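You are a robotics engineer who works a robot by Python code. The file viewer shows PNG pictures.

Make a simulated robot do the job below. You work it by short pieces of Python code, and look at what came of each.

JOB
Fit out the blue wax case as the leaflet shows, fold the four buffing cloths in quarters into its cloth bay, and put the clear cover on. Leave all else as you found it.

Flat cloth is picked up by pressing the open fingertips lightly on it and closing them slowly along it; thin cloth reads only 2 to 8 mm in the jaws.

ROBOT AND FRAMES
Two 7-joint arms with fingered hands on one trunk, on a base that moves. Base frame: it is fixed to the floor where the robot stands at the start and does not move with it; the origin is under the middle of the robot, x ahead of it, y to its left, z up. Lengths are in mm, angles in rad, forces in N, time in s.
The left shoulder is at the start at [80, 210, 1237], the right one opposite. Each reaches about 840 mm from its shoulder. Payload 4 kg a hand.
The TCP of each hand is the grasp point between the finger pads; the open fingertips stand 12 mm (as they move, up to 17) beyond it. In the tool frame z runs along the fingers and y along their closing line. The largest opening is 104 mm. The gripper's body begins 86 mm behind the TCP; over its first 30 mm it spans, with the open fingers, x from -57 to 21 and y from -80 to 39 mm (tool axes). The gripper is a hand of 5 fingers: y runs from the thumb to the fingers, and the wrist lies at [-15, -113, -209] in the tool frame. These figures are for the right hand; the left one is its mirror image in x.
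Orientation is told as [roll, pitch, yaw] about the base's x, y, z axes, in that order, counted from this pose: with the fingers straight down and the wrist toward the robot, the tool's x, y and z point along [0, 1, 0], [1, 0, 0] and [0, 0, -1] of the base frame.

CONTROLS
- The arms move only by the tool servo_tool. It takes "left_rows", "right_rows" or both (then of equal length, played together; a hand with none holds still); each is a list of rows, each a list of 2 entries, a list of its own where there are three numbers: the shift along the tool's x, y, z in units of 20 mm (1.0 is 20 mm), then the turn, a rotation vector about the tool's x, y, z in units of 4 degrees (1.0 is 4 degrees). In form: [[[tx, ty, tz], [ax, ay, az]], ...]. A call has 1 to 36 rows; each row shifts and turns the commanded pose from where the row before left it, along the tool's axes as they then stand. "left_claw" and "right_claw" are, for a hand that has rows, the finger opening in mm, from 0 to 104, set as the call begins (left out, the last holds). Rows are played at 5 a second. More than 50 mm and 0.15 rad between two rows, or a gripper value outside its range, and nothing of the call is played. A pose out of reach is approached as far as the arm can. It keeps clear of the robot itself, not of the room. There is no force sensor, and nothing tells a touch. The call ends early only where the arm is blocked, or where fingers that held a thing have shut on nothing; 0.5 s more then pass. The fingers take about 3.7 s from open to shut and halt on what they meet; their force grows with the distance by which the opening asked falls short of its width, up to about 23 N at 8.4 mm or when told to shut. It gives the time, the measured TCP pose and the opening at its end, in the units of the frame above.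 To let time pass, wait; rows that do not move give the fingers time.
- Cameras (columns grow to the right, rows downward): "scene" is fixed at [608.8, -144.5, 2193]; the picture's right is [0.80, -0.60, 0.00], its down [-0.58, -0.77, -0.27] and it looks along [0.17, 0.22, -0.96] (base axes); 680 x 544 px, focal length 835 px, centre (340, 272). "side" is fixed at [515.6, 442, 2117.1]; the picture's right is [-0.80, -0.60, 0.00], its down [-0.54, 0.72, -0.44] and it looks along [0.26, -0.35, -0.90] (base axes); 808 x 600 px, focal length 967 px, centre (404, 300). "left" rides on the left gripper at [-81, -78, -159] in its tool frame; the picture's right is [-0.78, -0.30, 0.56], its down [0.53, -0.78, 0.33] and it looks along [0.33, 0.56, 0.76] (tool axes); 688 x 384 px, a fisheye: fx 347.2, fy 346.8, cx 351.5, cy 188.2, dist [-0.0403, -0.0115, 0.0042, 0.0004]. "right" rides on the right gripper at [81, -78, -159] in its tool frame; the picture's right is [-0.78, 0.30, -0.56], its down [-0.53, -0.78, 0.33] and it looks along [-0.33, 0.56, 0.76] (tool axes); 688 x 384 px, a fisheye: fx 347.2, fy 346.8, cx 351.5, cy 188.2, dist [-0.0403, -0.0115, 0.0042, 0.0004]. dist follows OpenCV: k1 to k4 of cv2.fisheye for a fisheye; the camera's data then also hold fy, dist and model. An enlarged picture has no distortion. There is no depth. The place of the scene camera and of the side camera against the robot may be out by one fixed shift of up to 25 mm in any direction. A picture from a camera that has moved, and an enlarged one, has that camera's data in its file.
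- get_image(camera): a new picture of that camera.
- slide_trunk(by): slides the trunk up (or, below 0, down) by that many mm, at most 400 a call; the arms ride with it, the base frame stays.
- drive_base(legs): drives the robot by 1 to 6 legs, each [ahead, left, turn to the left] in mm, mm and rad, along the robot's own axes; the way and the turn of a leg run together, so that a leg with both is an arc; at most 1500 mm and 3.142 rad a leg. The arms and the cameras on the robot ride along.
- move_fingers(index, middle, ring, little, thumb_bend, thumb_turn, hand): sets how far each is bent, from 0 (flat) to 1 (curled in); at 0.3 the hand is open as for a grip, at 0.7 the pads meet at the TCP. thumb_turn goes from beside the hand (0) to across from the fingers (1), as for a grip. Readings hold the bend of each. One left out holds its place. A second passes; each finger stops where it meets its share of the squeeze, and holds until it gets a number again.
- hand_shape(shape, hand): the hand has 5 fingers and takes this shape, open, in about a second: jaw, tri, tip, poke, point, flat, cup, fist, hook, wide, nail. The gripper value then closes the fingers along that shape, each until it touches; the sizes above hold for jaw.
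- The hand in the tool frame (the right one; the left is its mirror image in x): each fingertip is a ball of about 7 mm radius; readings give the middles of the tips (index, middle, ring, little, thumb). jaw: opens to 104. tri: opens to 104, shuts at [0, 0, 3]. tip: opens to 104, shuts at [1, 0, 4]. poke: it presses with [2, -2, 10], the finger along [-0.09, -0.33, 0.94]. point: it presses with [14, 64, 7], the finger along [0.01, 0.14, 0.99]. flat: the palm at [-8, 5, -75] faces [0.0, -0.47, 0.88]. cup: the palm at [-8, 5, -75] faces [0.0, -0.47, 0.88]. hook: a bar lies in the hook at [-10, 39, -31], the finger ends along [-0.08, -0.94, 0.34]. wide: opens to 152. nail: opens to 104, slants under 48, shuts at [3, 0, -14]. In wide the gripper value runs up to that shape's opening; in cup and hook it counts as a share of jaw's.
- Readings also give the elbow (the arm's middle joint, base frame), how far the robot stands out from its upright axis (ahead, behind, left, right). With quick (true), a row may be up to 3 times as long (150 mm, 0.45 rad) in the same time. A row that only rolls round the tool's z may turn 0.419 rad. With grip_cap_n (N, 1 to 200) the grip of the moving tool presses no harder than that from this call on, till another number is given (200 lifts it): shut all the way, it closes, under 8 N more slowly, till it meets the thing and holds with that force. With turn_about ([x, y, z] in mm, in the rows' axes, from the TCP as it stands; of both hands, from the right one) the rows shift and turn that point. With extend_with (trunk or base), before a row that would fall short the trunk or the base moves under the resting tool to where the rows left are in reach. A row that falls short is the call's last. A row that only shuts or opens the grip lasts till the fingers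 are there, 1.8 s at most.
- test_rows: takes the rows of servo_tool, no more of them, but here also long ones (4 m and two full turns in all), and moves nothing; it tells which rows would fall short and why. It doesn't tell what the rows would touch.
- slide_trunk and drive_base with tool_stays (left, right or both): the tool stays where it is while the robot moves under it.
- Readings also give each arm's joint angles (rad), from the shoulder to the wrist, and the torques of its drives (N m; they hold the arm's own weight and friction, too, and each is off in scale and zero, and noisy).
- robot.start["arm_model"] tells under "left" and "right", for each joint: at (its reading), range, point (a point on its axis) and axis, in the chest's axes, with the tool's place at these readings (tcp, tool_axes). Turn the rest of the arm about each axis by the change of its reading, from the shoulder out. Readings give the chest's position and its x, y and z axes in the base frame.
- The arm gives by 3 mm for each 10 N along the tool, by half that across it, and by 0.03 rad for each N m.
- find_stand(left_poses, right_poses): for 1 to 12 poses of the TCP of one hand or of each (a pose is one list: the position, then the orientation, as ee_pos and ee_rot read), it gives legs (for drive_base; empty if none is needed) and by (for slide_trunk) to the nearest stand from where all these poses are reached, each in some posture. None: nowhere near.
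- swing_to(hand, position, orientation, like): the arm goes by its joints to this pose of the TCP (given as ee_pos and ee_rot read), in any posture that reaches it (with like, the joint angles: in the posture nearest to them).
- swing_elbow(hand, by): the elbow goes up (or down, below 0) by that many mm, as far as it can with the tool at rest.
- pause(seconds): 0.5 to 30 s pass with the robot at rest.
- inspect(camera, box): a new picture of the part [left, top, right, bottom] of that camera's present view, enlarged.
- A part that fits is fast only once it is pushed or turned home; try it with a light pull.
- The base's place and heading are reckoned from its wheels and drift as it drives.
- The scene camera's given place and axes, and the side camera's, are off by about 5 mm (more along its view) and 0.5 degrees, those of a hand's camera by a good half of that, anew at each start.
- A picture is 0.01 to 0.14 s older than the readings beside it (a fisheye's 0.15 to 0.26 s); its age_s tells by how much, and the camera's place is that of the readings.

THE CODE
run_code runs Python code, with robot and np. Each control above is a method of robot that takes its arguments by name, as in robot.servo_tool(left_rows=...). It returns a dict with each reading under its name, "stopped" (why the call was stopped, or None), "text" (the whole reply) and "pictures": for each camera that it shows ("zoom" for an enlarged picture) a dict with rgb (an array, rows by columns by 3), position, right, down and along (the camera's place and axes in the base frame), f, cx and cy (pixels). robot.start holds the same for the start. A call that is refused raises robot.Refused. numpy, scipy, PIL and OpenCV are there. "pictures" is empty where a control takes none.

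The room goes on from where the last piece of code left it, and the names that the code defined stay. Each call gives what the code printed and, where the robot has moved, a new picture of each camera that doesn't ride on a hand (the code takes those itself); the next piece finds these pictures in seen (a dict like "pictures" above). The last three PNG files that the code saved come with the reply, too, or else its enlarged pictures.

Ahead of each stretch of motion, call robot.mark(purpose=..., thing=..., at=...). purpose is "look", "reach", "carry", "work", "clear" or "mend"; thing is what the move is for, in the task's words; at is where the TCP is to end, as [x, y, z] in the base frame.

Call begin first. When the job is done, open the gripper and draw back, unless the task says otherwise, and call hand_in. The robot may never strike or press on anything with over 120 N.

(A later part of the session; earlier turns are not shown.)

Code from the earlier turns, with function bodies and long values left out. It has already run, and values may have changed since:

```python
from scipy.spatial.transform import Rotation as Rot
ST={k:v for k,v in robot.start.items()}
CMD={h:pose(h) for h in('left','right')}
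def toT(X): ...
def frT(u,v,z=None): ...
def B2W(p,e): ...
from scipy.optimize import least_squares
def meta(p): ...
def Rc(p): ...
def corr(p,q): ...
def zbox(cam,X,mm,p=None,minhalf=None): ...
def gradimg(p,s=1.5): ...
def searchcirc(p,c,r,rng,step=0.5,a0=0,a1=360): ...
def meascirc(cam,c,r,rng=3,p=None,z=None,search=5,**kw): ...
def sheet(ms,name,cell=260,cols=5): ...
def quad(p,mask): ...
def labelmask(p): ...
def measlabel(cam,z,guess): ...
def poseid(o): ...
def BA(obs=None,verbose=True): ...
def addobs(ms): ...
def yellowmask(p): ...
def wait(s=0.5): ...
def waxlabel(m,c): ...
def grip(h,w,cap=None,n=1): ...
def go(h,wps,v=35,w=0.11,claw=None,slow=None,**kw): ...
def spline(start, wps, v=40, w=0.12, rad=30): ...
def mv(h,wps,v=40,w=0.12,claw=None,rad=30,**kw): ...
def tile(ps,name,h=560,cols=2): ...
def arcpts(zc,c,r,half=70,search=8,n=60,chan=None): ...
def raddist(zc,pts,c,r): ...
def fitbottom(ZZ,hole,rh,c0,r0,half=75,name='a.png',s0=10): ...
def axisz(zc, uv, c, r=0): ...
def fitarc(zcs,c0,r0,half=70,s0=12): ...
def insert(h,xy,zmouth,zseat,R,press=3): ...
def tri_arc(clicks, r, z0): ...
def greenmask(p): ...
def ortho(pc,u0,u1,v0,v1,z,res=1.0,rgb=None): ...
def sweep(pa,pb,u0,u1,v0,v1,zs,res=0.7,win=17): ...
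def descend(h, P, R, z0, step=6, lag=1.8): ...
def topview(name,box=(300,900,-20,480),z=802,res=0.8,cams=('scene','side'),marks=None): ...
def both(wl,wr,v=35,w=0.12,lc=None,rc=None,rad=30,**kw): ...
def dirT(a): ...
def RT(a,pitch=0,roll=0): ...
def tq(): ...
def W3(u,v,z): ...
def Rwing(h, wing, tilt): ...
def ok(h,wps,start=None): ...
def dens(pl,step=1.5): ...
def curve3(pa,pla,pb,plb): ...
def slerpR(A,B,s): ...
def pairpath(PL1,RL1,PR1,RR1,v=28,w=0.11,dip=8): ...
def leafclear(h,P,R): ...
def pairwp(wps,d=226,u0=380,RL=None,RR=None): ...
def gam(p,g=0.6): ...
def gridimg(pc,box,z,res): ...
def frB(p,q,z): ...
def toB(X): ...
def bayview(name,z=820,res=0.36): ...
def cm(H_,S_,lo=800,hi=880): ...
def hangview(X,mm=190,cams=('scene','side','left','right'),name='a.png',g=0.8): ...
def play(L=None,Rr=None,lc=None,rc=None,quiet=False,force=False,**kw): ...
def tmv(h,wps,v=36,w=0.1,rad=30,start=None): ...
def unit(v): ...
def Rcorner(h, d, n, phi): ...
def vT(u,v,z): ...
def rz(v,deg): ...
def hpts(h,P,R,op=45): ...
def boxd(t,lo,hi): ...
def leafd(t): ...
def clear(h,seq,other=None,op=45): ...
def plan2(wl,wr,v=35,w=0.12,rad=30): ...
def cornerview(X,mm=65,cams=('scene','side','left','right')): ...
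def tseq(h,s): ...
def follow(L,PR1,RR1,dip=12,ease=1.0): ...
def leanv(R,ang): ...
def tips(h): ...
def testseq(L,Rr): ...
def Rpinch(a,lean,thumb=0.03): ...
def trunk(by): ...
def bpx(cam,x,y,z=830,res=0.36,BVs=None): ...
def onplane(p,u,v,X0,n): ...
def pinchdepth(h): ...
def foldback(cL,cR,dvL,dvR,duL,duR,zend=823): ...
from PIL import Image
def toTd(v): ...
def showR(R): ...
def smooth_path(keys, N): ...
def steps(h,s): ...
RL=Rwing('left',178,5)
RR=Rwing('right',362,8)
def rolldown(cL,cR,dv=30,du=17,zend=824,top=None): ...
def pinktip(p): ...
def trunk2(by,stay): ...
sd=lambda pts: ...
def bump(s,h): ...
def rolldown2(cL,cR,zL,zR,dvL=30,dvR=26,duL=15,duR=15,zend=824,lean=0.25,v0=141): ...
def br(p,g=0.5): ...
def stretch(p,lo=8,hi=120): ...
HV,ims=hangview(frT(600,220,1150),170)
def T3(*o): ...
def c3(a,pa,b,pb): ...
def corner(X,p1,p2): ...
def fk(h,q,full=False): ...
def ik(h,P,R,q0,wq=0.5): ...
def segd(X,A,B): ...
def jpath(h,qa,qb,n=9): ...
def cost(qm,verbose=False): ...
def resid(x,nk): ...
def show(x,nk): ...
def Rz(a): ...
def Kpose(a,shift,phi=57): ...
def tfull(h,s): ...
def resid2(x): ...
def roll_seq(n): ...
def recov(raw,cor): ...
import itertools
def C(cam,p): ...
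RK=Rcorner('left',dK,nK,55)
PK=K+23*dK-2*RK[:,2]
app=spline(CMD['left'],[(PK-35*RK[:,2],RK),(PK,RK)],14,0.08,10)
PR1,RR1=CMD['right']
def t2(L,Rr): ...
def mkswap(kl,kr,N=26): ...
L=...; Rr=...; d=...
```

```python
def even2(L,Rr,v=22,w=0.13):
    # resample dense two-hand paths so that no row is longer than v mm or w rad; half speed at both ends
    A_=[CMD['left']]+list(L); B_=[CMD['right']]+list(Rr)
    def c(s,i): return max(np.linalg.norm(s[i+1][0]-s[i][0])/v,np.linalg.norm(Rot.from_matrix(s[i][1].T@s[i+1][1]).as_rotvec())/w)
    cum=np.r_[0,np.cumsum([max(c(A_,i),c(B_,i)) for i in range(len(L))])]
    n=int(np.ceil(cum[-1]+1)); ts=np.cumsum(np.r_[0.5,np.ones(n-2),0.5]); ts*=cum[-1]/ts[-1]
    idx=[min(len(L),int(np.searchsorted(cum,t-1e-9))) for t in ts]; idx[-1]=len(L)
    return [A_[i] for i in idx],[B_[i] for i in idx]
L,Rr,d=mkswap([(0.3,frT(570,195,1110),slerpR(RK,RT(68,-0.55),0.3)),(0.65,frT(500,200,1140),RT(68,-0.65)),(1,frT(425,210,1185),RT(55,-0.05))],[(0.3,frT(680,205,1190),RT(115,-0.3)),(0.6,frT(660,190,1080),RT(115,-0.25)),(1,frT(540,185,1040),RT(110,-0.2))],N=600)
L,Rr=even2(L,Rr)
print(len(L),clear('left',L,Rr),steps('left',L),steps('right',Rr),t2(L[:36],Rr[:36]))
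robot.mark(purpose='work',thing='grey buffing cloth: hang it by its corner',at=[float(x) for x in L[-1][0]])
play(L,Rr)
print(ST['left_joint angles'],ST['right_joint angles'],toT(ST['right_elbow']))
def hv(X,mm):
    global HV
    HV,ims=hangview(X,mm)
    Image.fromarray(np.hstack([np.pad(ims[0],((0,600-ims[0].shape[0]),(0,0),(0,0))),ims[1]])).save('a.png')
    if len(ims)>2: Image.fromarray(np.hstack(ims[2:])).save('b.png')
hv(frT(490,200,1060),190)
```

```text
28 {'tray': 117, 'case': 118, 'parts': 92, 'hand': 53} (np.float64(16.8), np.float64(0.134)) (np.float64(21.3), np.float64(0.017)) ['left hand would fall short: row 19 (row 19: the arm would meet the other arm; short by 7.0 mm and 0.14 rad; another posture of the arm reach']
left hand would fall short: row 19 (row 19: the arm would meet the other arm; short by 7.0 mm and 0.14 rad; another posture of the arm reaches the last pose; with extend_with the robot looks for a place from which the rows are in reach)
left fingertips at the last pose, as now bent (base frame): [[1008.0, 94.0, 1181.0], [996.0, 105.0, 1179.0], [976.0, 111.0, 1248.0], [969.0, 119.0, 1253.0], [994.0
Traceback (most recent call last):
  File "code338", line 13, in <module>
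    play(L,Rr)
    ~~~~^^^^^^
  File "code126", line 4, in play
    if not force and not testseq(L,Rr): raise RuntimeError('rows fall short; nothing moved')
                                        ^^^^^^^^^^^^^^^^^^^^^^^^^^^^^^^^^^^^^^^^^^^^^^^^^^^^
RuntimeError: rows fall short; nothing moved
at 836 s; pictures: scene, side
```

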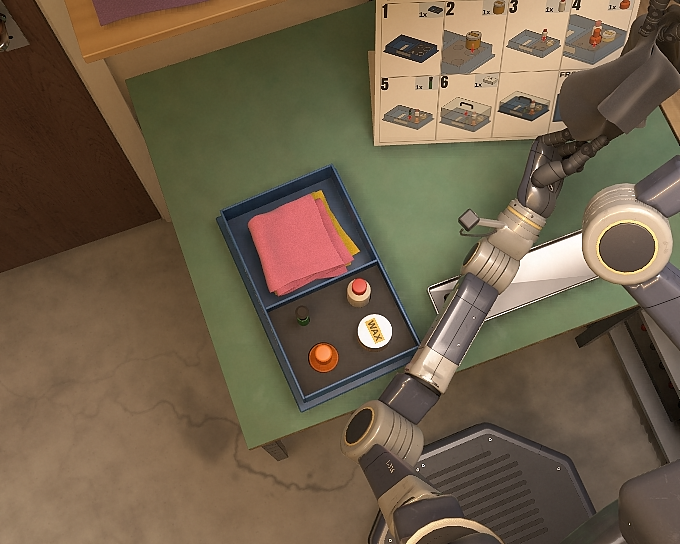

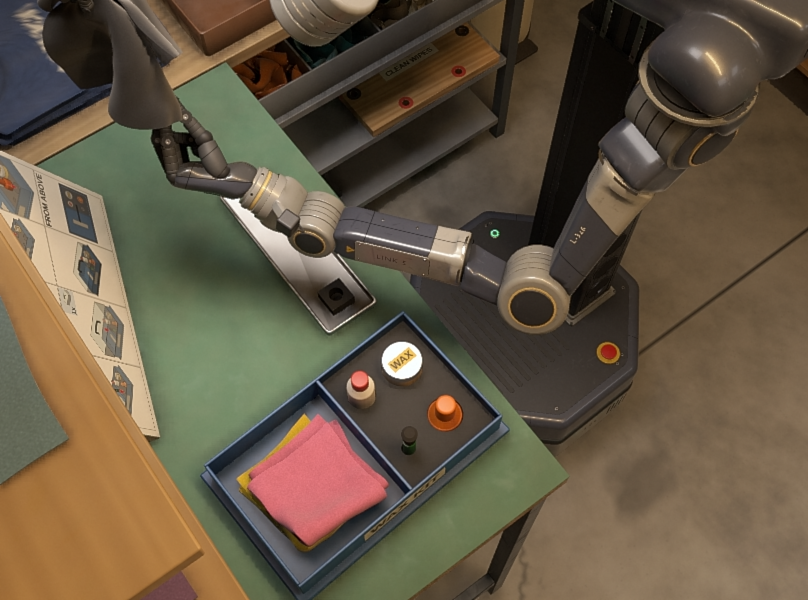

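```python
cands=[]
for a in (70,58):
  for pit in(-0.15,-0.35):
    for um in(500,480):
        Rm=Rot.from_rotvec(W3(*dirT(a+90),0)*(pit)).as_matrix()@Rwing('left',a+90,55)
        L,Rr,d=mkswap([(0.5,frT(um+25,197,1120),Rm),(1,frT(425,210,1185),RT(55,-0.05))],[(0.28,frT(685,205,1190),RT(112,-0.3)),(0.55,frT(665,190,1085),RT(110,-0.25)),(1,frT(540,185,1040),RT(110,-0.2))],N=600)
        L,Rr=even2(L,Rr); dm=max(np.linalg.norm(x[0]-y[0]) for x,y in zip(L[2:],Rr[2:]))
        print(a,pit,um,len(L),round(dm),showR(Rm)[1:],clear('left',L,Rr),t2(L,Rr)); cands.append((L,Rr))
```

```text
70 -0.15 500 21 187 [[0.34, 0.93, 0.15], [0.8, -0.2, -0.57]] {'tray': 119, 'parts': 99, 'hand': 76} ["left hand would fall short: row 14, 15, 16, 17, 18, 19, 20, 21 (row 14: the arm would meet the robot's body; short by 11.0 mm and 0.122 rad;"]
70 -0.15 480 21 187 [[0.34, 0.93, 0.15], [0.8, -0.2, -0.57]] {'tray': 119, 'parts': 95, 'hand': 76} ["left hand would fall short: row 13, 14, 15, 16, 17, 18, 19, 20, 21 (row 13: the arm would meet the robot's body; short by 4.0 mm and 0.052 r"]
70 -0.35 500 21 187 [[0.32, 0.88, 0.34], [0.84, -0.1, -0.54]] {'tray': 119, 'parts': 97, 'hand': 76} ["left hand would fall short: row 17 (row 17: the arm would meet the robot's body; short by 6.0 mm and 0.052 rad; another posture of the arm r"]
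70 -0.35 480 21 187 [[0.32, 0.88, 0.34], [0.84, -0.1, -0.54]] {'tray': 119, 'case': 119, 'parts': 93, 'hand': 76} ["left hand would fall short: row 15, 16, 17, 18, 19, 20, 21 (row 15: the arm would meet the robot's body; short by 12.0 mm and 0.122 rad; ano"]
58 -0.15 500 21 187 [[0.52, 0.84, 0.15], [0.74, -0.36, -0.57]] {'tray': 119, 'parts': 96, 'hand': 76} ["left hand would fall short: row 15, 16, 17, 18, 19, 20, 21 (row 15: the arm would meet the robot's body; short by 13.0 mm and 0.122 rad; ano"]
58 -0.15 480 21 187 [[0.52, 0.84, 0.15], [0.74, -0.36, -0.57]] {'tray': 119, 'case': 118, 'parts': 92, 'hand': 76} ["left hand would fall short: row 15, 16, 17, 18, 19, 20, 21 (row 15: the arm would meet the robot's body; short by 12.0 mm and 0.122 rad; ano"]
58 -0.35 500 21 187 [[0.5, 0.8, 0.34], [0.8, -0.27, -0.54]] {'tray': 118, 'case': 118, 'parts': 93, 'hand': 76} ["left hand would fall short: row 15, 16, 17, 18, 19, 20, 21 (row 15: the arm would meet the robot's body; short by 4.0 mm and 0.035 rad; anot"]
58 -0.35 480 21 187 [[0.5, 0.8, 0.34], [0.8, -0.27, -0.54]] {'tray': 118, 'case': 115, 'parts': 88, 'hand': 76} ["left hand would fall short: row 15, 16, 17, 18, 19, 20, 21 (row 15: the arm would meet the robot's body; short by 4.0 mm and 0.052 rad; anot"]
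at 836 s; pictures: scene, side
```

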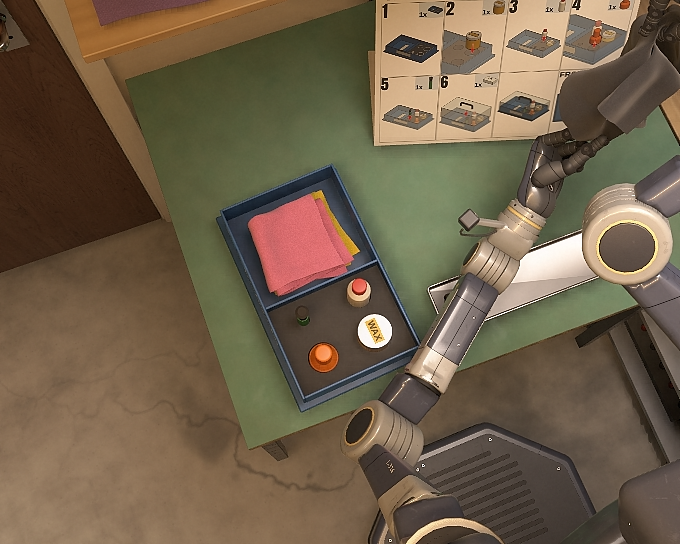

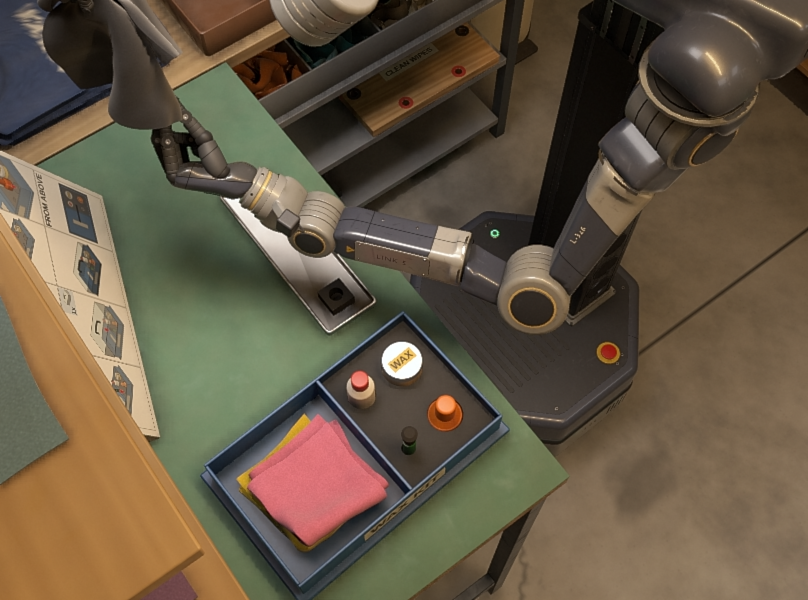

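```python
print(ST['left_joint angles'],ST['right_joint angles'])
tail=[(frT(405,175,1193),Rwing('left',25,-35)),(frT(425,210,1185),RT(55,-0.05)),(frT(366,156,1098),RL),(frT(366,306,936),RL)]
good=[]
for (pm,am),um,(ur,ar) in itertools.product(((-0.65,68),(-0.55,62)),(500,480),((660,115),(660,95))):
    L,Rr,d=mkswap([(0.3,frT(um+60,195,1110),slerpR(RK,RT(am,pm),0.3)),(0.65,frT(um,200,1140),RT(am,pm)),(1,frT(425,210,1185),RT(55,-0.05))],[(0.3,frT(685,205,1190),RT(ar,-0.3)),(0.6,frT(ur,190,1080),RT(ar,-0.25)),(1,frT(540,185,1040),RT(ar-5,-0.2))],N=500)
    L,Rr=even2(L,Rr); dm=max(np.linalg.norm(x[0]-y[0]) for x,y in zip(L[2:],Rr[2:]))
    o=t2(L+tail,Rr+[(frT(700,150,1050),RT(90))]*4)
    print(pm,am,um,ur,ar,len(L),round(dm),clear('left',L,Rr).get('hand'),o); good.append((L,Rr))
```

```text
[-0.143, 0.663, -0.892, 1.129, 0.309, 0.473, 2.424] [-0.328, 1.948, 0.918, 1.272, -0.822, -2.005, -0.993]
-0.65 68 500 660 115 28 187 51 ['left hand would fall short: row 19 (row 19: the arm would meet the other arm; short by 4.0 mm and 0.105 rad; another posture of the arm reac']
-0.65 68 500 660 95 28 187 23 ['left hand would fall short: row 16, 17, 18, 19, 20, 21, 22, 23 (row 16: the arm would meet the other arm; short by 2.0 mm and 0.07 rad; anot']
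-0.65 68 480 660 115 28 191 66 ['left hand would fall short: row 20 (row 20: the arm would meet the other arm; short by 6.0 mm and 0.14 rad; another posture of the arm reach']
-0.65 68 480 660 95 28 191 34 ['left hand would fall short: row 18 (row 18: the arm would meet the other arm; short by 6.0 mm and 0.157 rad; another posture of the arm reac']
-0.55 62 500 660 115 27 187 65 ["left hand would fall short: row 18, 19, 20, 21, 22 (row 18: the arm would meet the robot's body; short by 3.0 mm and 0.07 rad; another postu", 'right hand would fall short: row 22 (row 22: the arm would meet the other arm; short by 11.0 mm and 0.017 rad; another posture of the arm re']
-0.55 62 500 660 95 27 187 33 ["left hand would fall short: row 18, 19, 20, 21, 22, 23, 24, 25, 26, 27, 28 (row 18: the arm would meet the robot's body; short by 5.0 mm and"]
-0.55 62 480 660 115 27 191 76 ['left hand would fall short: row 20 (row 20: the arm would meet the other arm; short by 5.0 mm and 0.105 rad; another posture of the arm reac']
-0.55 62 480 660 95 27 191 47 ['left hand would fall short: row 19, 20, 21 (row 19: the arm would meet the other arm; short by 5.0 mm and 0.105 rad; another posture of the ']
at 836 s; pictures: scene, side
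```

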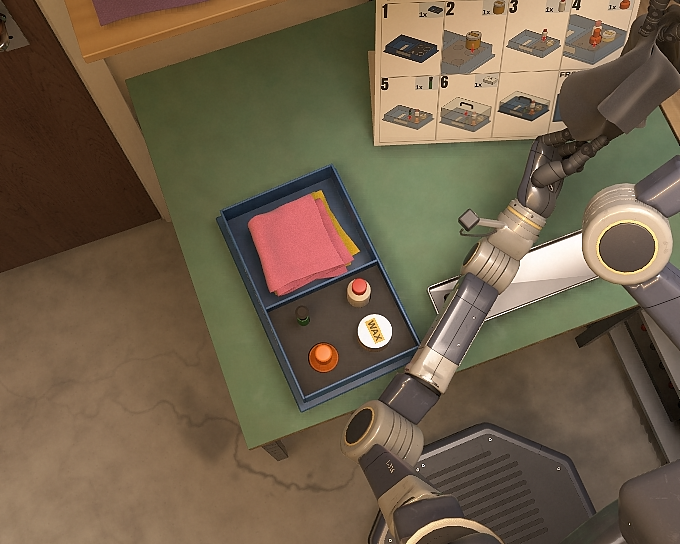

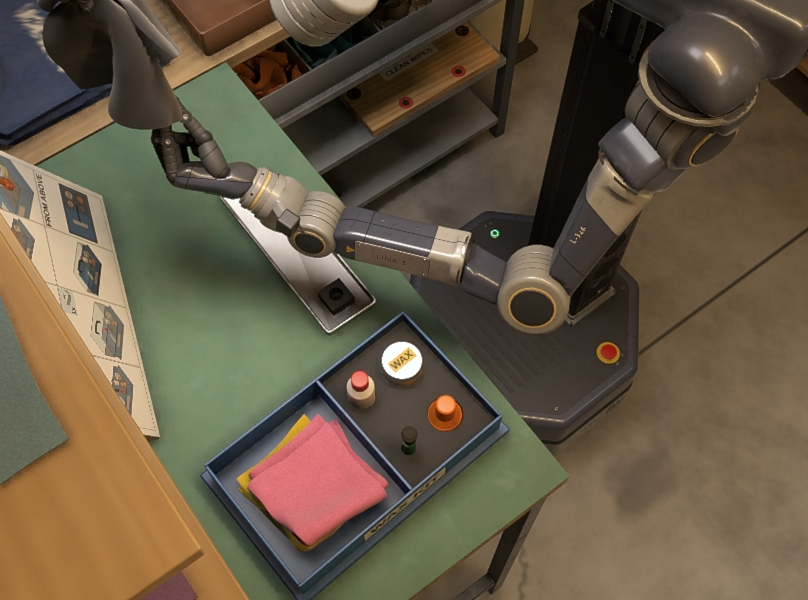

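```python
good=[]
for (pm,am),um,(wg,tl) in itertools.product(((-0.65,68),),(500,480),((25,25),(25,40),(45,20),(10,40))):
    Rx=Rwing('right',wg,tl)
    L,Rr,d=mkswap([(0.3,frT(um+60,195,1110),slerpR(RK,RT(am,pm),0.3)),(0.65,frT(um,200,1140),RT(am,pm)),(1,frT(425,210,1185),RT(55,-0.05))],[(0.3,frT(685,205,1190),slerpR(RR1,Rx,0.5)),(0.6,frT(660,190,1080),Rx),(1,frT(540,185,1040),Rx)],N=500)
    L,Rr=even2(L,Rr); dm=max(np.linalg.norm(x[0]-y[0]) for x,y in zip(L[2:],Rr[2:]))
    o=t2(L+tail,Rr+[(frT(700,150,1050),RT(90))]*4)
    print(pm,am,um,wg,tl,len(L),round(dm),clear('left',L,Rr).get('hand'),o); good.append((L,Rr))
```

```text
-0.65 68 500 25 25 28 187 95 ['left hand would fall short: row 23, 24 (row 23: the arm would meet the other arm; short by 15.0 mm and 0.105 rad; another posture of the arm', 'right hand would fall short: row 24 (row 24: the arm would meet the other arm; short by 12.0 mm and 0.0 rad; another posture of the arm reac']
-0.65 68 500 25 40 28 187 95 ['every row is in reach']
-0.65 68 500 45 20 28 187 79 ['every row is in reach']
-0.65 68 500 10 40 28 187 100 ['every row is in reach']
-0.65 68 480 25 25 28 191 99 ['every row is in reach']
-0.65 68 480 25 40 28 191 114 ['every row is in reach']
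-0.65 68 480 45 20 28 191 79 ['every row is in reach']
-0.65 68 480 10 40 28 191 None ['every row is in reach']
at 836 s; pictures: scene, side
```

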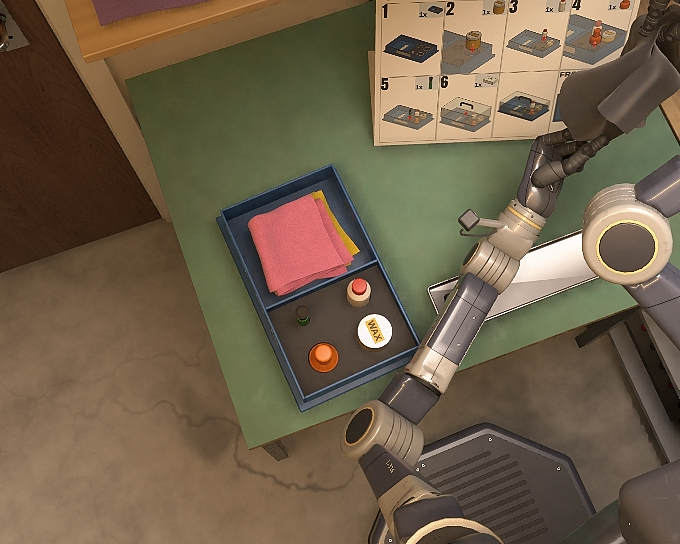

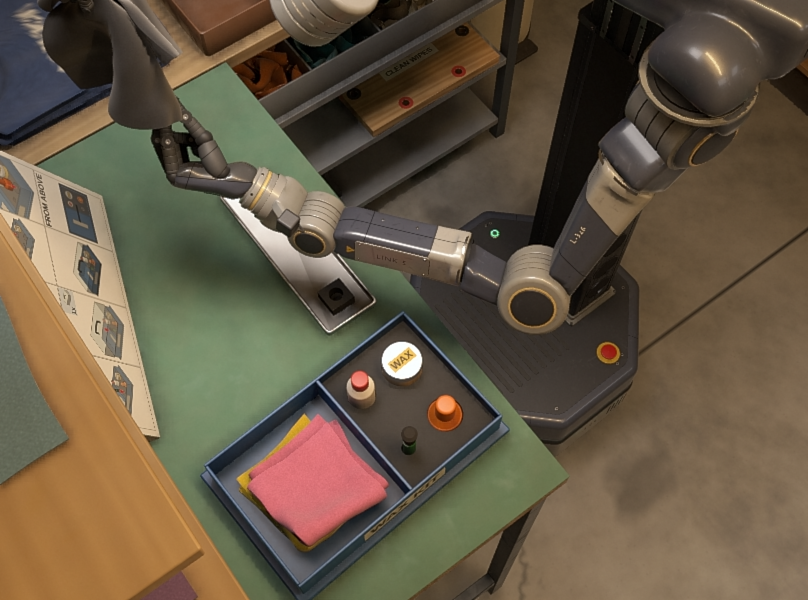

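```python
L,Rr=good[3]
robot.mark(purpose='work',thing='grey buffing cloth: hang it by its corner',at=[float(x) for x in L[-1][0]])
play(L,Rr)
print(ST['left_joint angles'],ST['right_joint angles'],toT(ST['right_elbow']))
def hv(X,mm):
    global HV
    HV,ims=hangview(X,mm)
    Image.fromarray(np.hstack([np.pad(ims[0],((0,600-ims[0].shape[0]),(0,0),(0,0))),ims[1]])).save('a.png')
    if len(ims)>2: Image.fromarray(np.hstack([np.pad(i,((0,688-i.shape[0]),(0,0),(0,0))) for i in ims[2:]])).save('b.png')
hv(frT(490,200,1060),190)
```

```text
t 842.3 stopped: None
  left [ 998.3   97.7 1184.6] [0.002, -0.047, 0.672] grip 0.0
  right [1099.9   41.9 1040.3] [0.703, 0.003, 1.454] grip 0.0
[0.325, 1.881, -1.316, 1.407, 1.501, -1.255, 0.527] [-0.518, 1.838, 1.918, 1.761, -0.977, -1.653, -1.183] [ 443.5    -6.46 1308.  ]
at 843 s; pictures: scene, side, a.png, b.png
```

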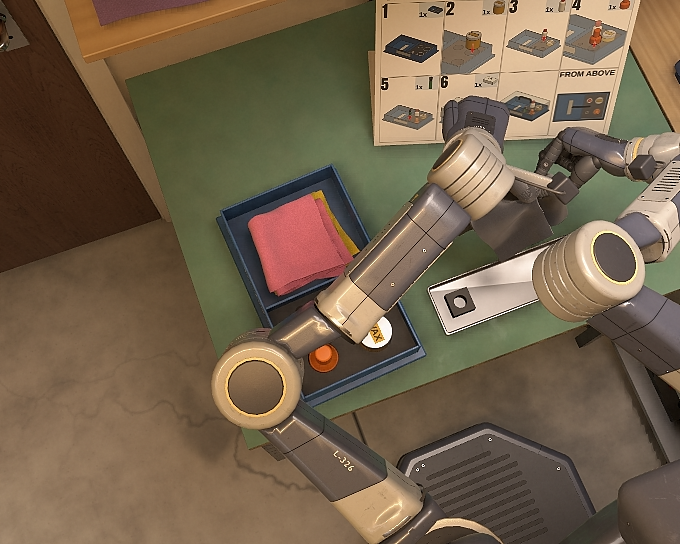

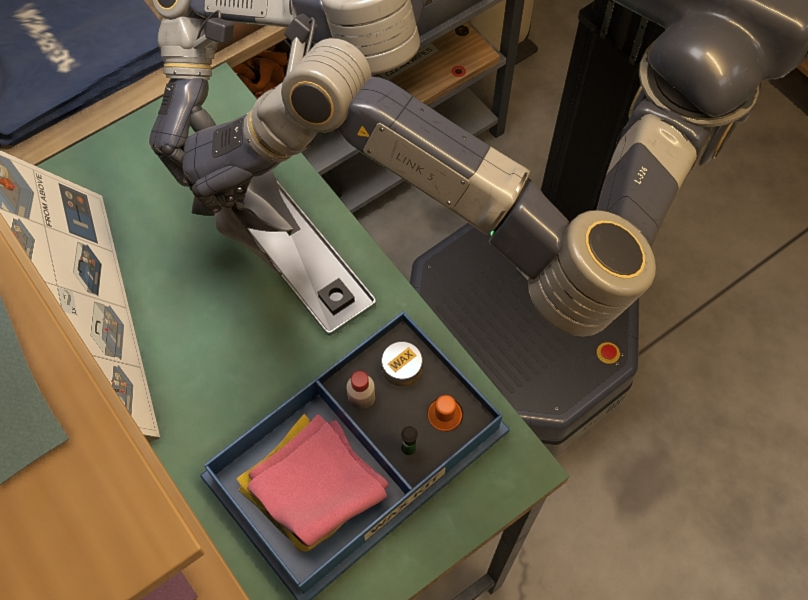

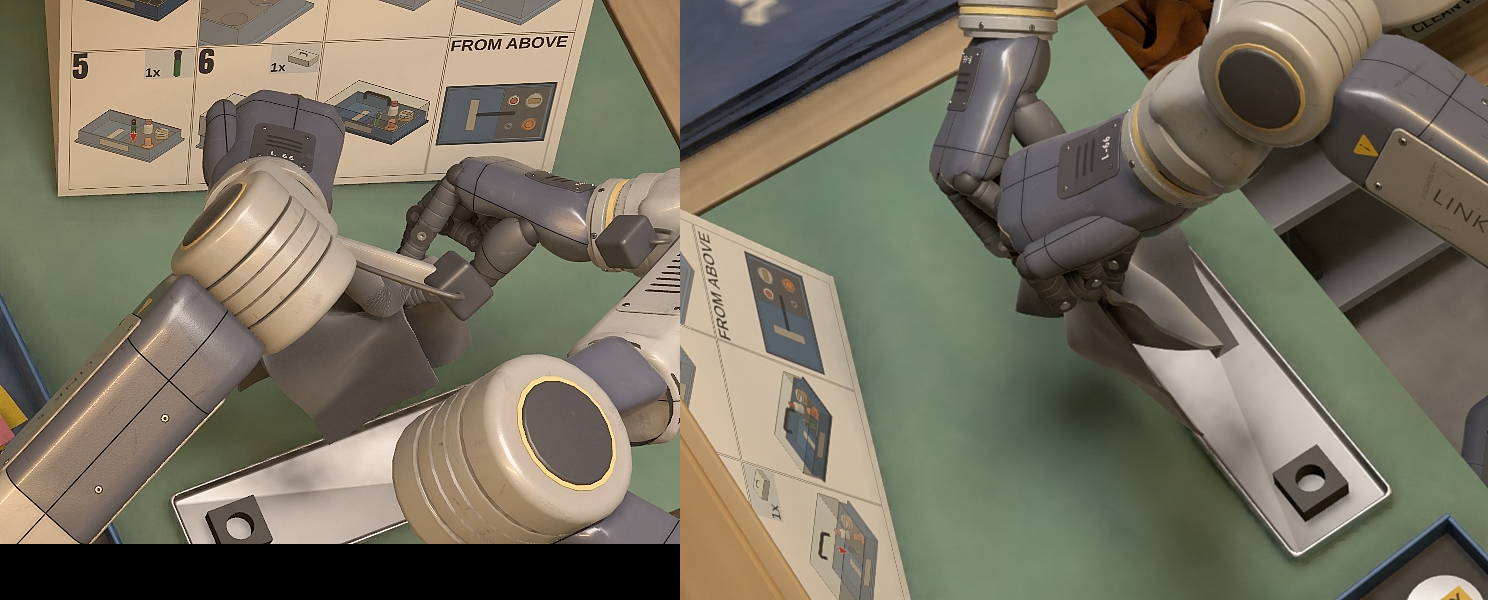

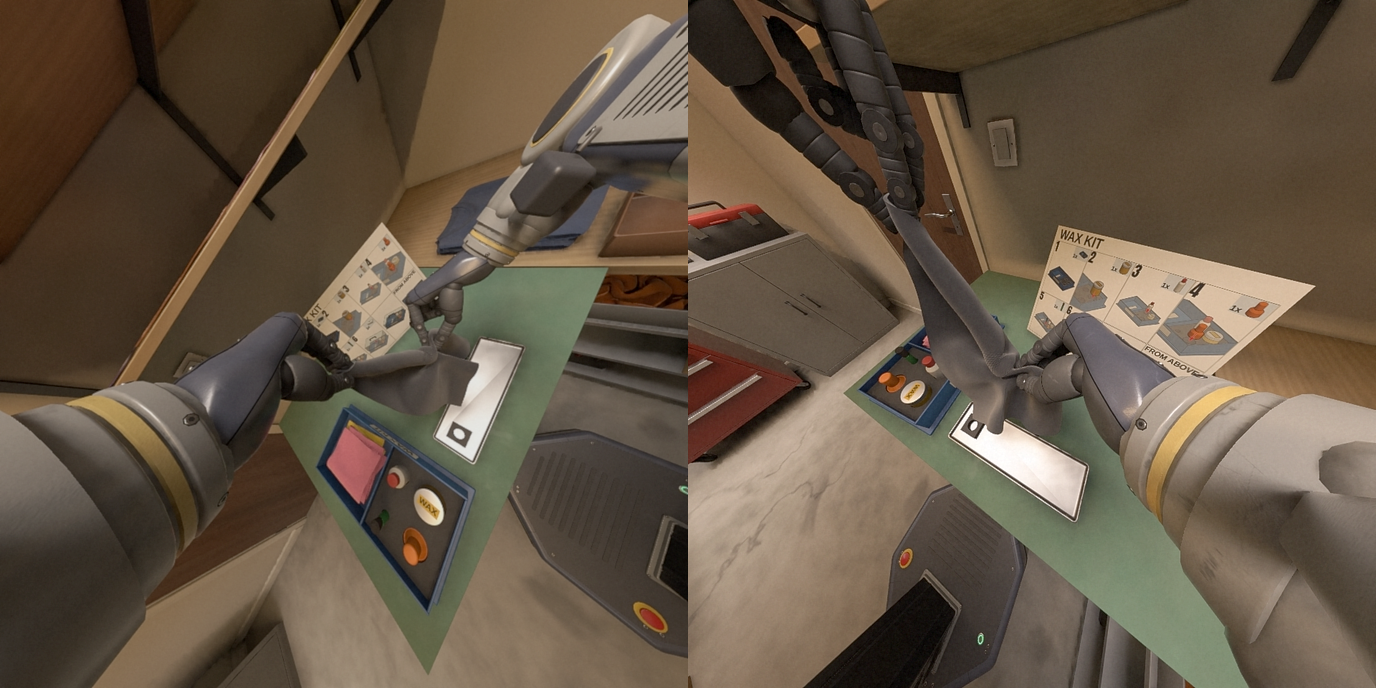

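```python
robot.mark(purpose='clear',thing='grey buffing cloth',at=[float(x) for x in frT(600,180,1050)])
grip('right',44,n=1)
mv('right',[(frT(600,180,1050),Rwing('right',10,40))],v=22)
wait(1.5)
print(ST['right_joint angles'],toT(ST['right_elbow']))
hv(frT(440,200,1010),170)
```

```text
t 843.8 None grip 44.3 [[9.1, 28.6, 4.0], [-8.1, 28.9, 4.0], [-24.7, -6.6, -55.7], [-36.7, -7.8, -62.6], [0.2, -30.0, 2.6]]
t 845.0 stopped: None
  right [1156.1   20.1 1050.4] [0.703, 0.002, 1.454] grip 44.1
[-0.34, 1.826, 1.878, 1.698, -1.042, -1.775, -1.23] [ 486.75   19.98 1303.  ]
at 847 s; pictures: scene, side, a.png, b.png
```

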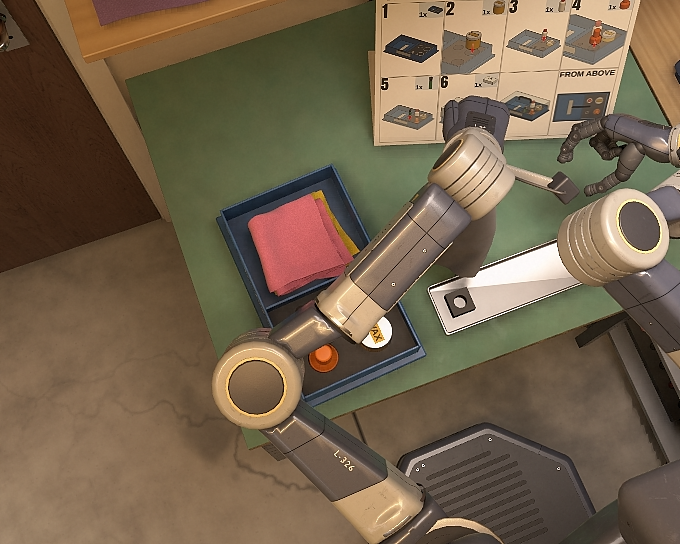

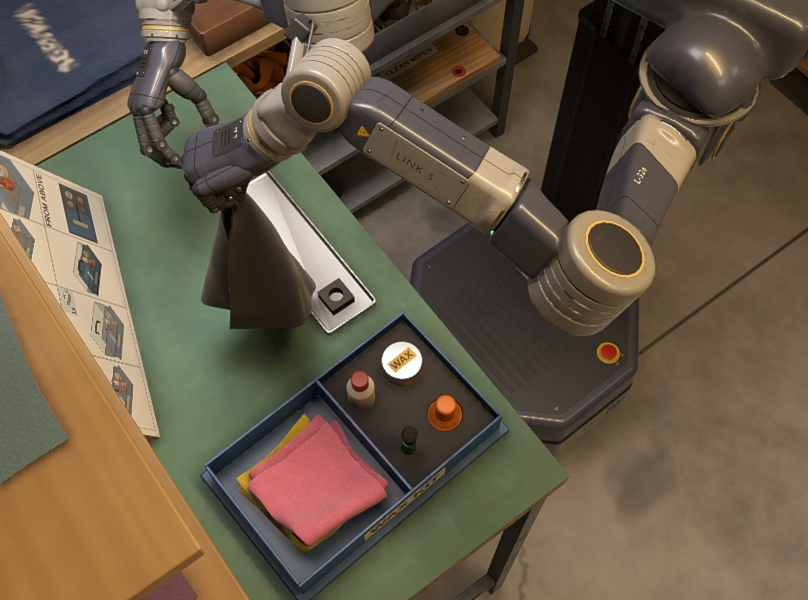

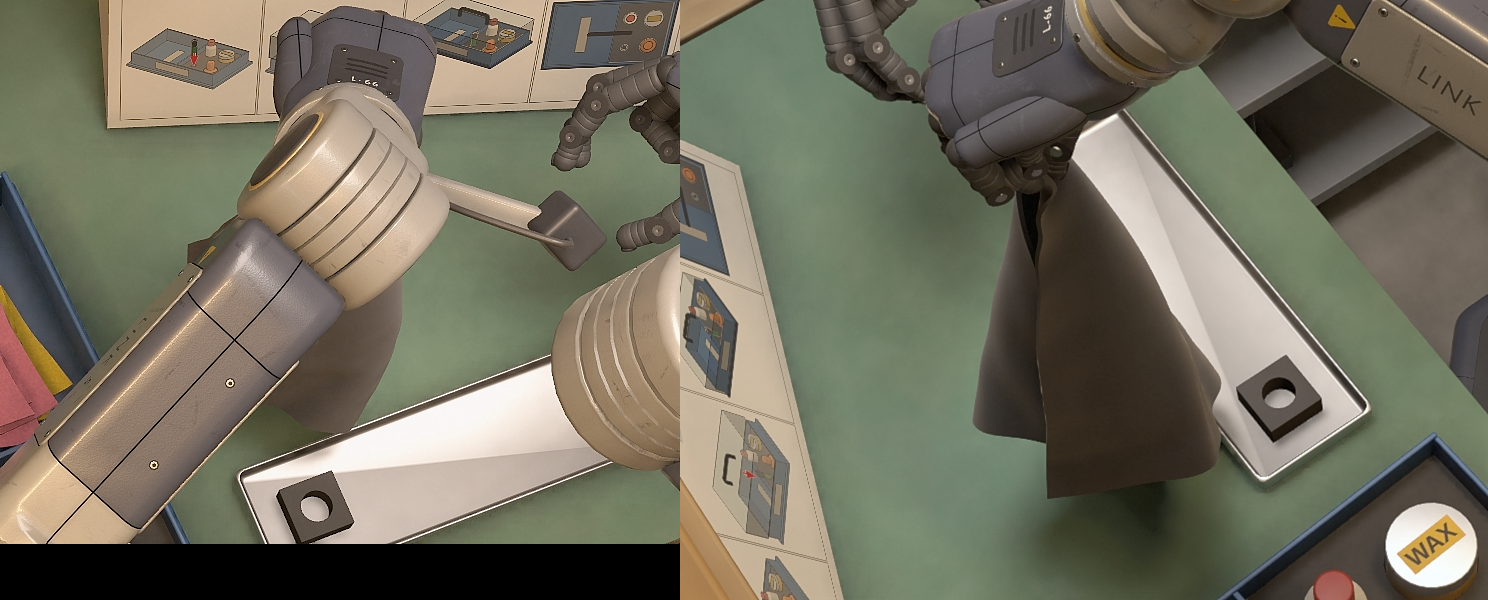

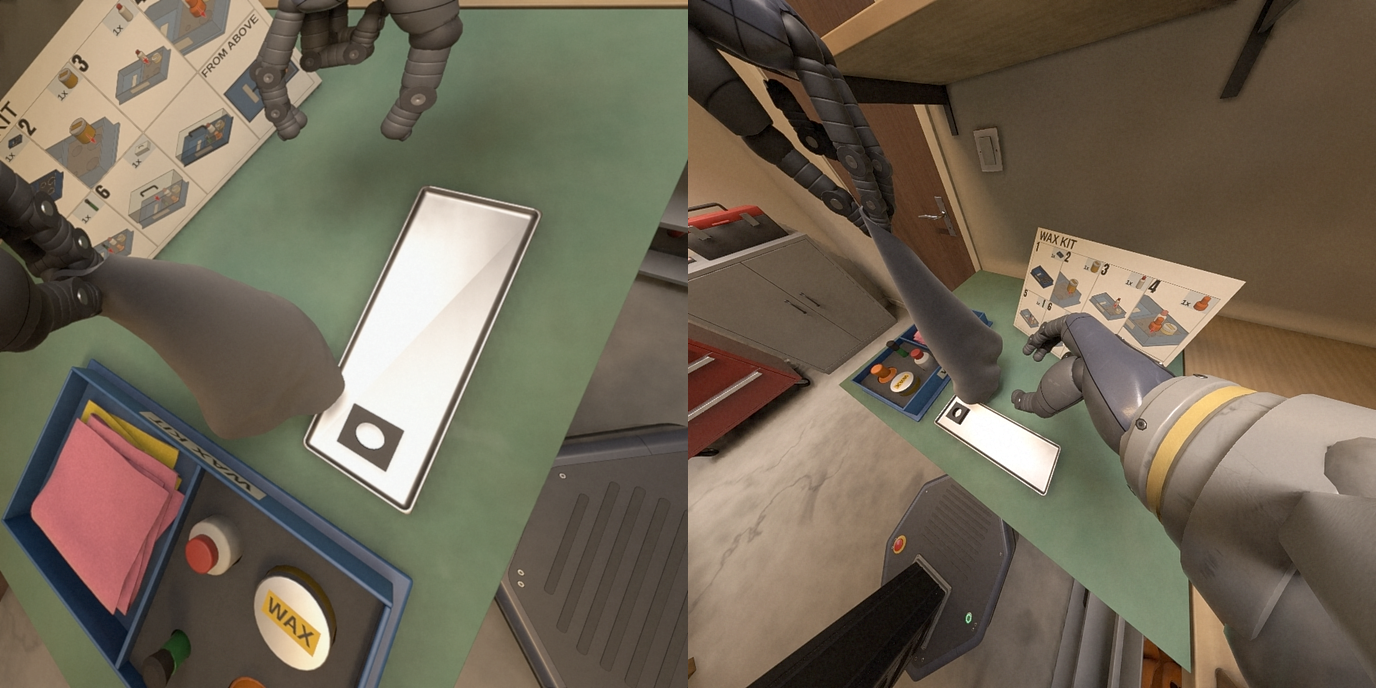

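```python
def selfmotion(h,j3s):
    q=np.array(ST[h+'_joint angles']); P_,R_=fk(h,q)
    for j3 in j3s:
        def rs(x):
            p,r=fk(h,x); return np.r_[p-P_,300*Rot.from_matrix(r.T@R_).as_rotvec(),100*(x[2]-j3)]
        q=least_squares(rs,q).x; print(q.round(2),toT(fk(h,q,True)[2][3]).round())
selfmotion('right',np.linspace(1.8,-1.5,12))
Lp=spline(CMD['left'],[(frT(405,175,1195),Rwing('left',25,-35))],20,0.12,10)
print(len(Lp),t2(Lp+[Lp[-1]]*3,[CMD['right']]*len(Lp)+[(frT(540,165,990),Rwing('right',0,45)),(frT(480,165,960),Rwing('right',0,45)),(frT(480,165,960),Rwing('right',25,45))]))
```

```text
[-0.36  1.75  1.8   1.7  -0.96 -1.84 -1.18] [ 479.   24. 1278.]
[-0.39  1.41  1.5   1.7  -0.56 -2.08 -0.92] [ 471.   21. 1172.]
[-0.32  1.11  1.2   1.7  -0.09 -2.18 -0.57] [ 502.    1. 1080.]
[-0.17  0.89  0.9   1.7   0.29 -2.15 -0.27] [ 549.  -24. 1023.]
[ 0.02  0.76  0.6   1.7   0.57 -2.07 -0.07] [596. -47. 992.]
[ 0.23  0.69  0.3   1.7   0.77 -1.97  0.07] [639. -68. 978.]
[ 0.46  0.67  0.    1.7   0.93 -1.87  0.17] [680. -86. 974.]
[ 0.68  0.69 -0.3   1.7   1.07 -1.75  0.25] [ 721. -105.  978.]
[ 0.9   0.76 -0.6   1.7   1.22 -1.6   0.31] [ 765. -124.  992.]
[ 1.09  0.89 -0.9   1.7   1.39 -1.42  0.36] [ 814. -144. 1023.]
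[ 1.23  1.11 -1.2   1.7   1.6  -1.17  0.38] [ 864. -164. 1081.]
[ 1.31  1.41 -1.5   1.7   1.91 -0.86  0.32] [ 898. -174. 1172.]
19 ['every row is in reach']
at 851 s; pictures: scene, side
```

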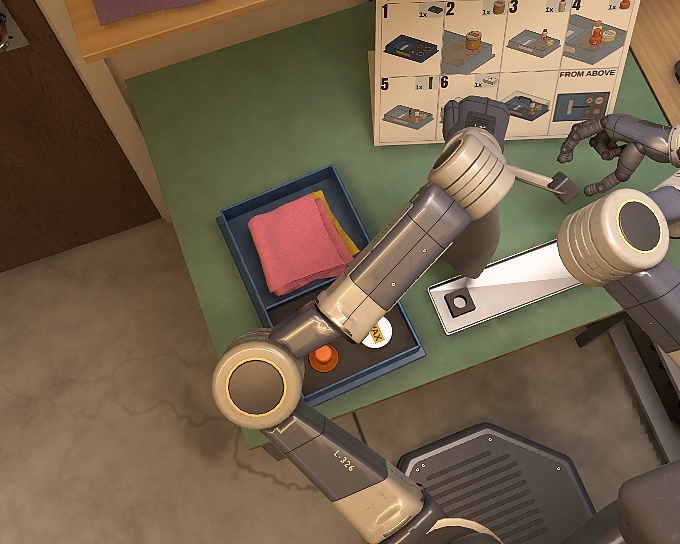

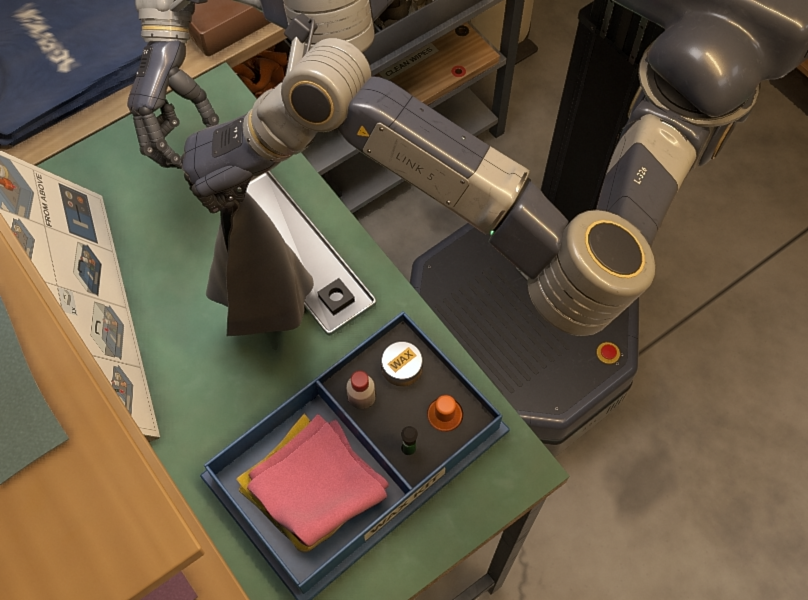

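```python
Rw=Rwing('right',0,45); Rp=Rwing('left',25,-35)
Ls=[Lp[6],Lp[12],Lp[-1],Lp[-1],Lp[-1]]+[(frT(405,175,1195)*(1-s)+s*frT(366,156,1098),slerpR(Rp,RL,s)) for s in(.25,.5,.75,1)]+[(frT(366,220,1051),RL),(frT(366,320,936),RL),(frT(366,200,824),leanv(RL,0.2))]
Rs=[CMD['right']]*3+[(frT(540,165,990),Rw),(frT(480,165,960),Rw)]+[(frT(480,165,960)*(1-s)+s*frT(606,156,1098),slerpR(Rw,RR,s)) for s in(.25,.5,.75,1)]+[(frT(606,220,1051),RR),(frT(606,320,936),RR),(frT(606,200,824),leanv(RR,0.2))]
print(t2(Ls,Rs))
```

```text
['every row is in reach']
at 852 s; pictures: scene, side
```

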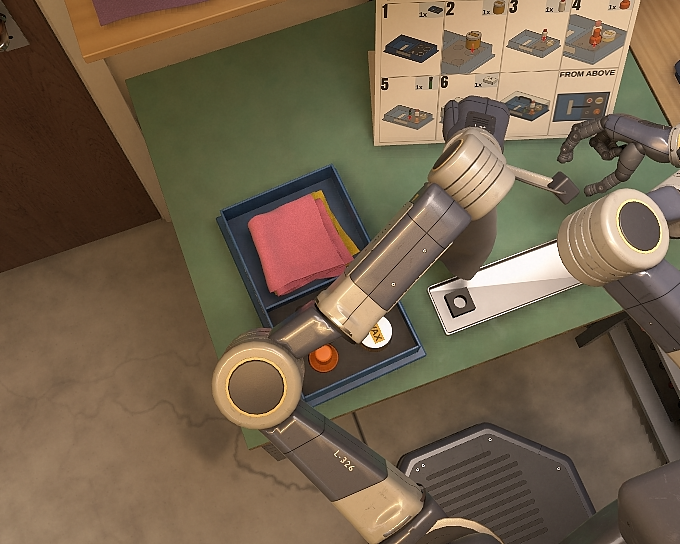

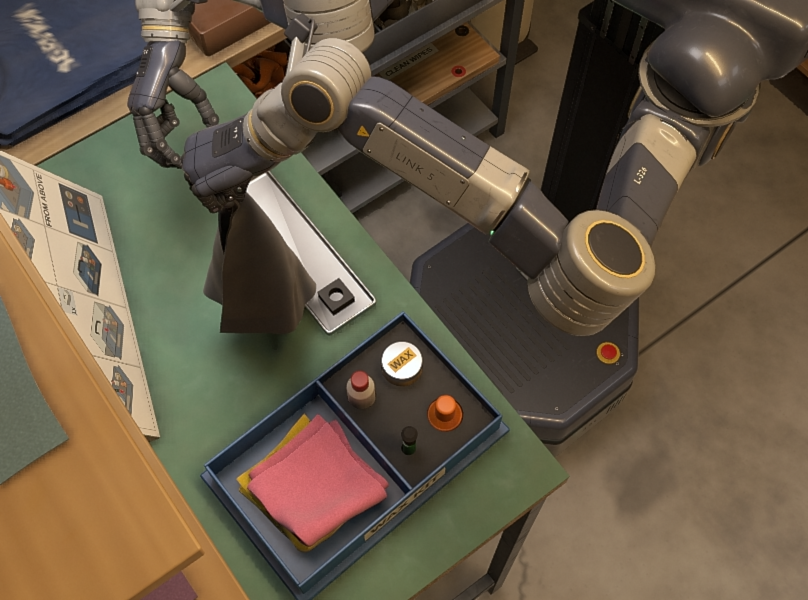

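```python
PLp=frT(405,175,1200)
print(tmv('left',[(PLp,Rp)]))
robot.mark(purpose='work',thing='grey buffing cloth: turn its next corner toward the right hand',at=[float(x) for x in PLp])
mv('left',[(PLp,Rp)],v=20,w=0.11,rad=10)
wait(2.5)
print(ST['left_joint angles'])
hv(frT(430,175,990),130)
```

```text
ok
t 856.3 stopped: None
  left [ 969.5   70.1 1199.7] [0.609, -0.005, -1.422] grip 0.0
[0.22, 1.606, -0.909, 0.956, 2.072, -1.834, -1.929]
at 859 s; pictures: scene, side, a.png, b.png
```

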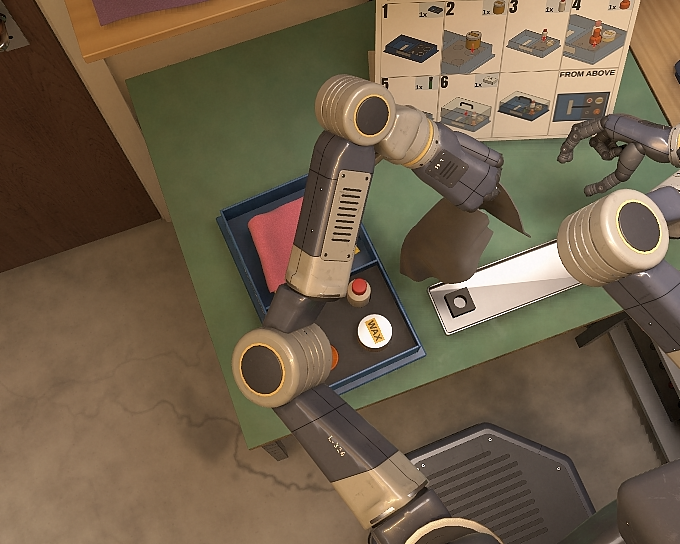

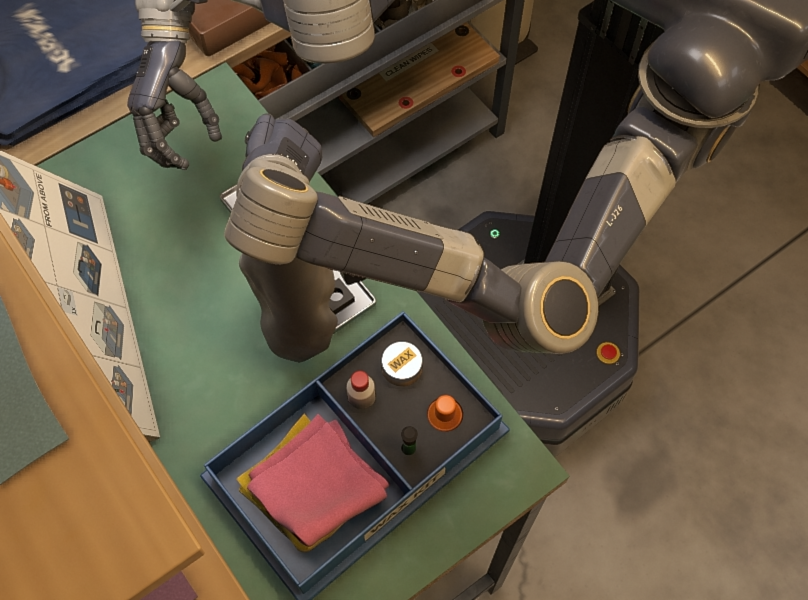

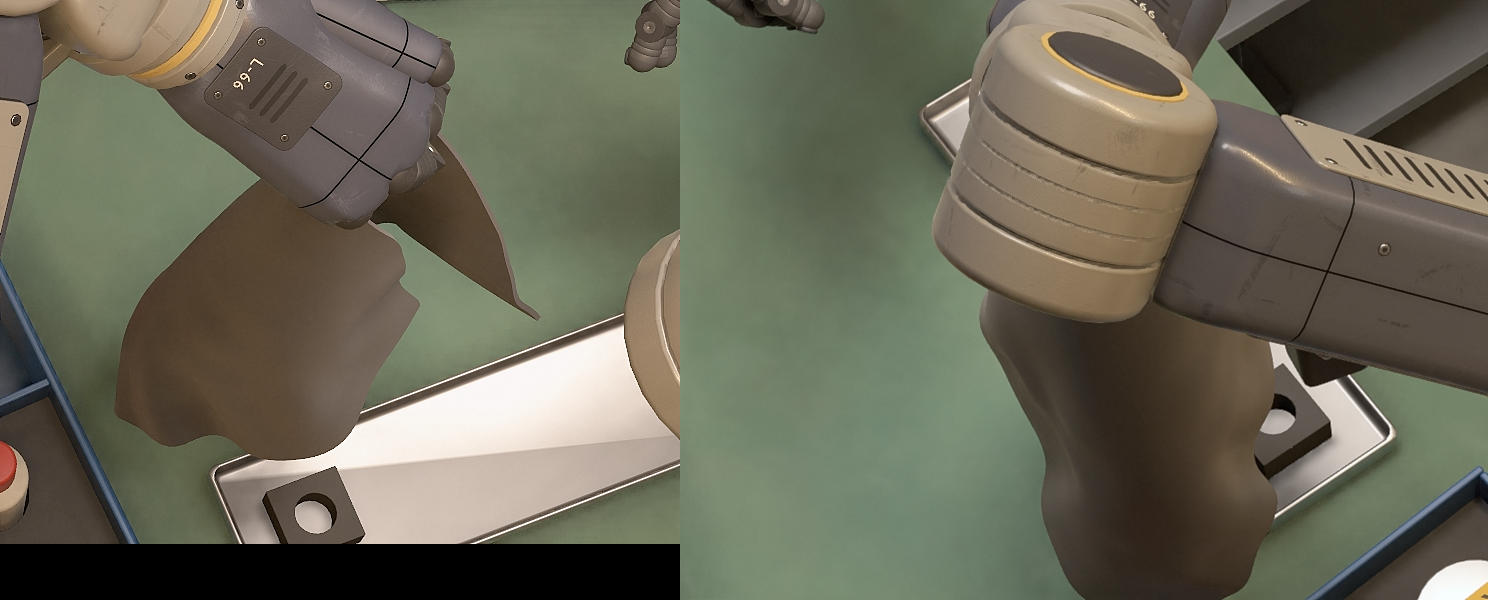

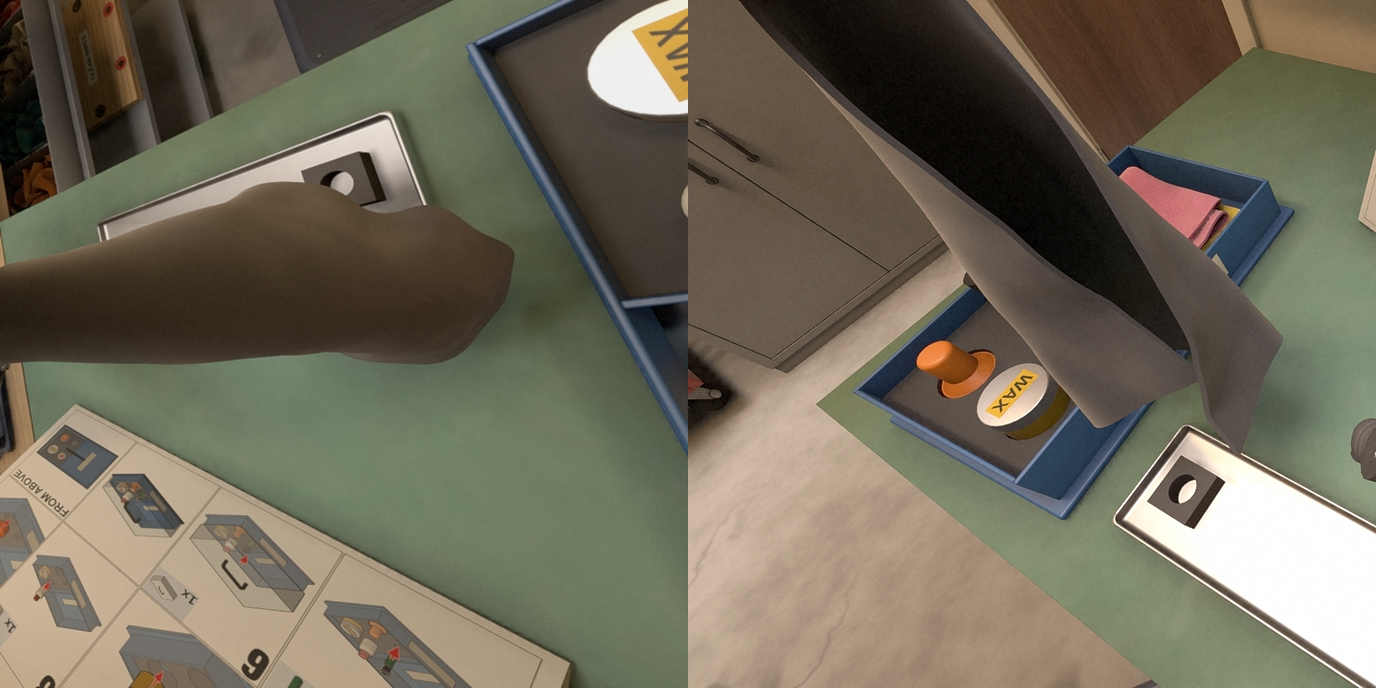

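```python
sc,ri=HV['scene'],HV['right']
Wf=T3((sc,538,318),(ri,553,452))
Wn=T3((sc,419,305),(ri,507,383))
Z={}; ims=[]
for cam in('scene','right'):
    z_=zbox(cam,Wn+np.array([0,0,15.]),75); Z[cam]=C(cam,z_); ims.append(stretch(z_,5,170))
Image.fromarray(np.hstack([np.pad(ims[0],((0,688-544),(0,0),(0,0))),ims[1]])).save('a.png')
```

```text
[515.9 131.2 967. ] [2.8 2.8]
[464.9 153.7 967.9] [0. 0.]
at 863 s; pictures: a.png
```

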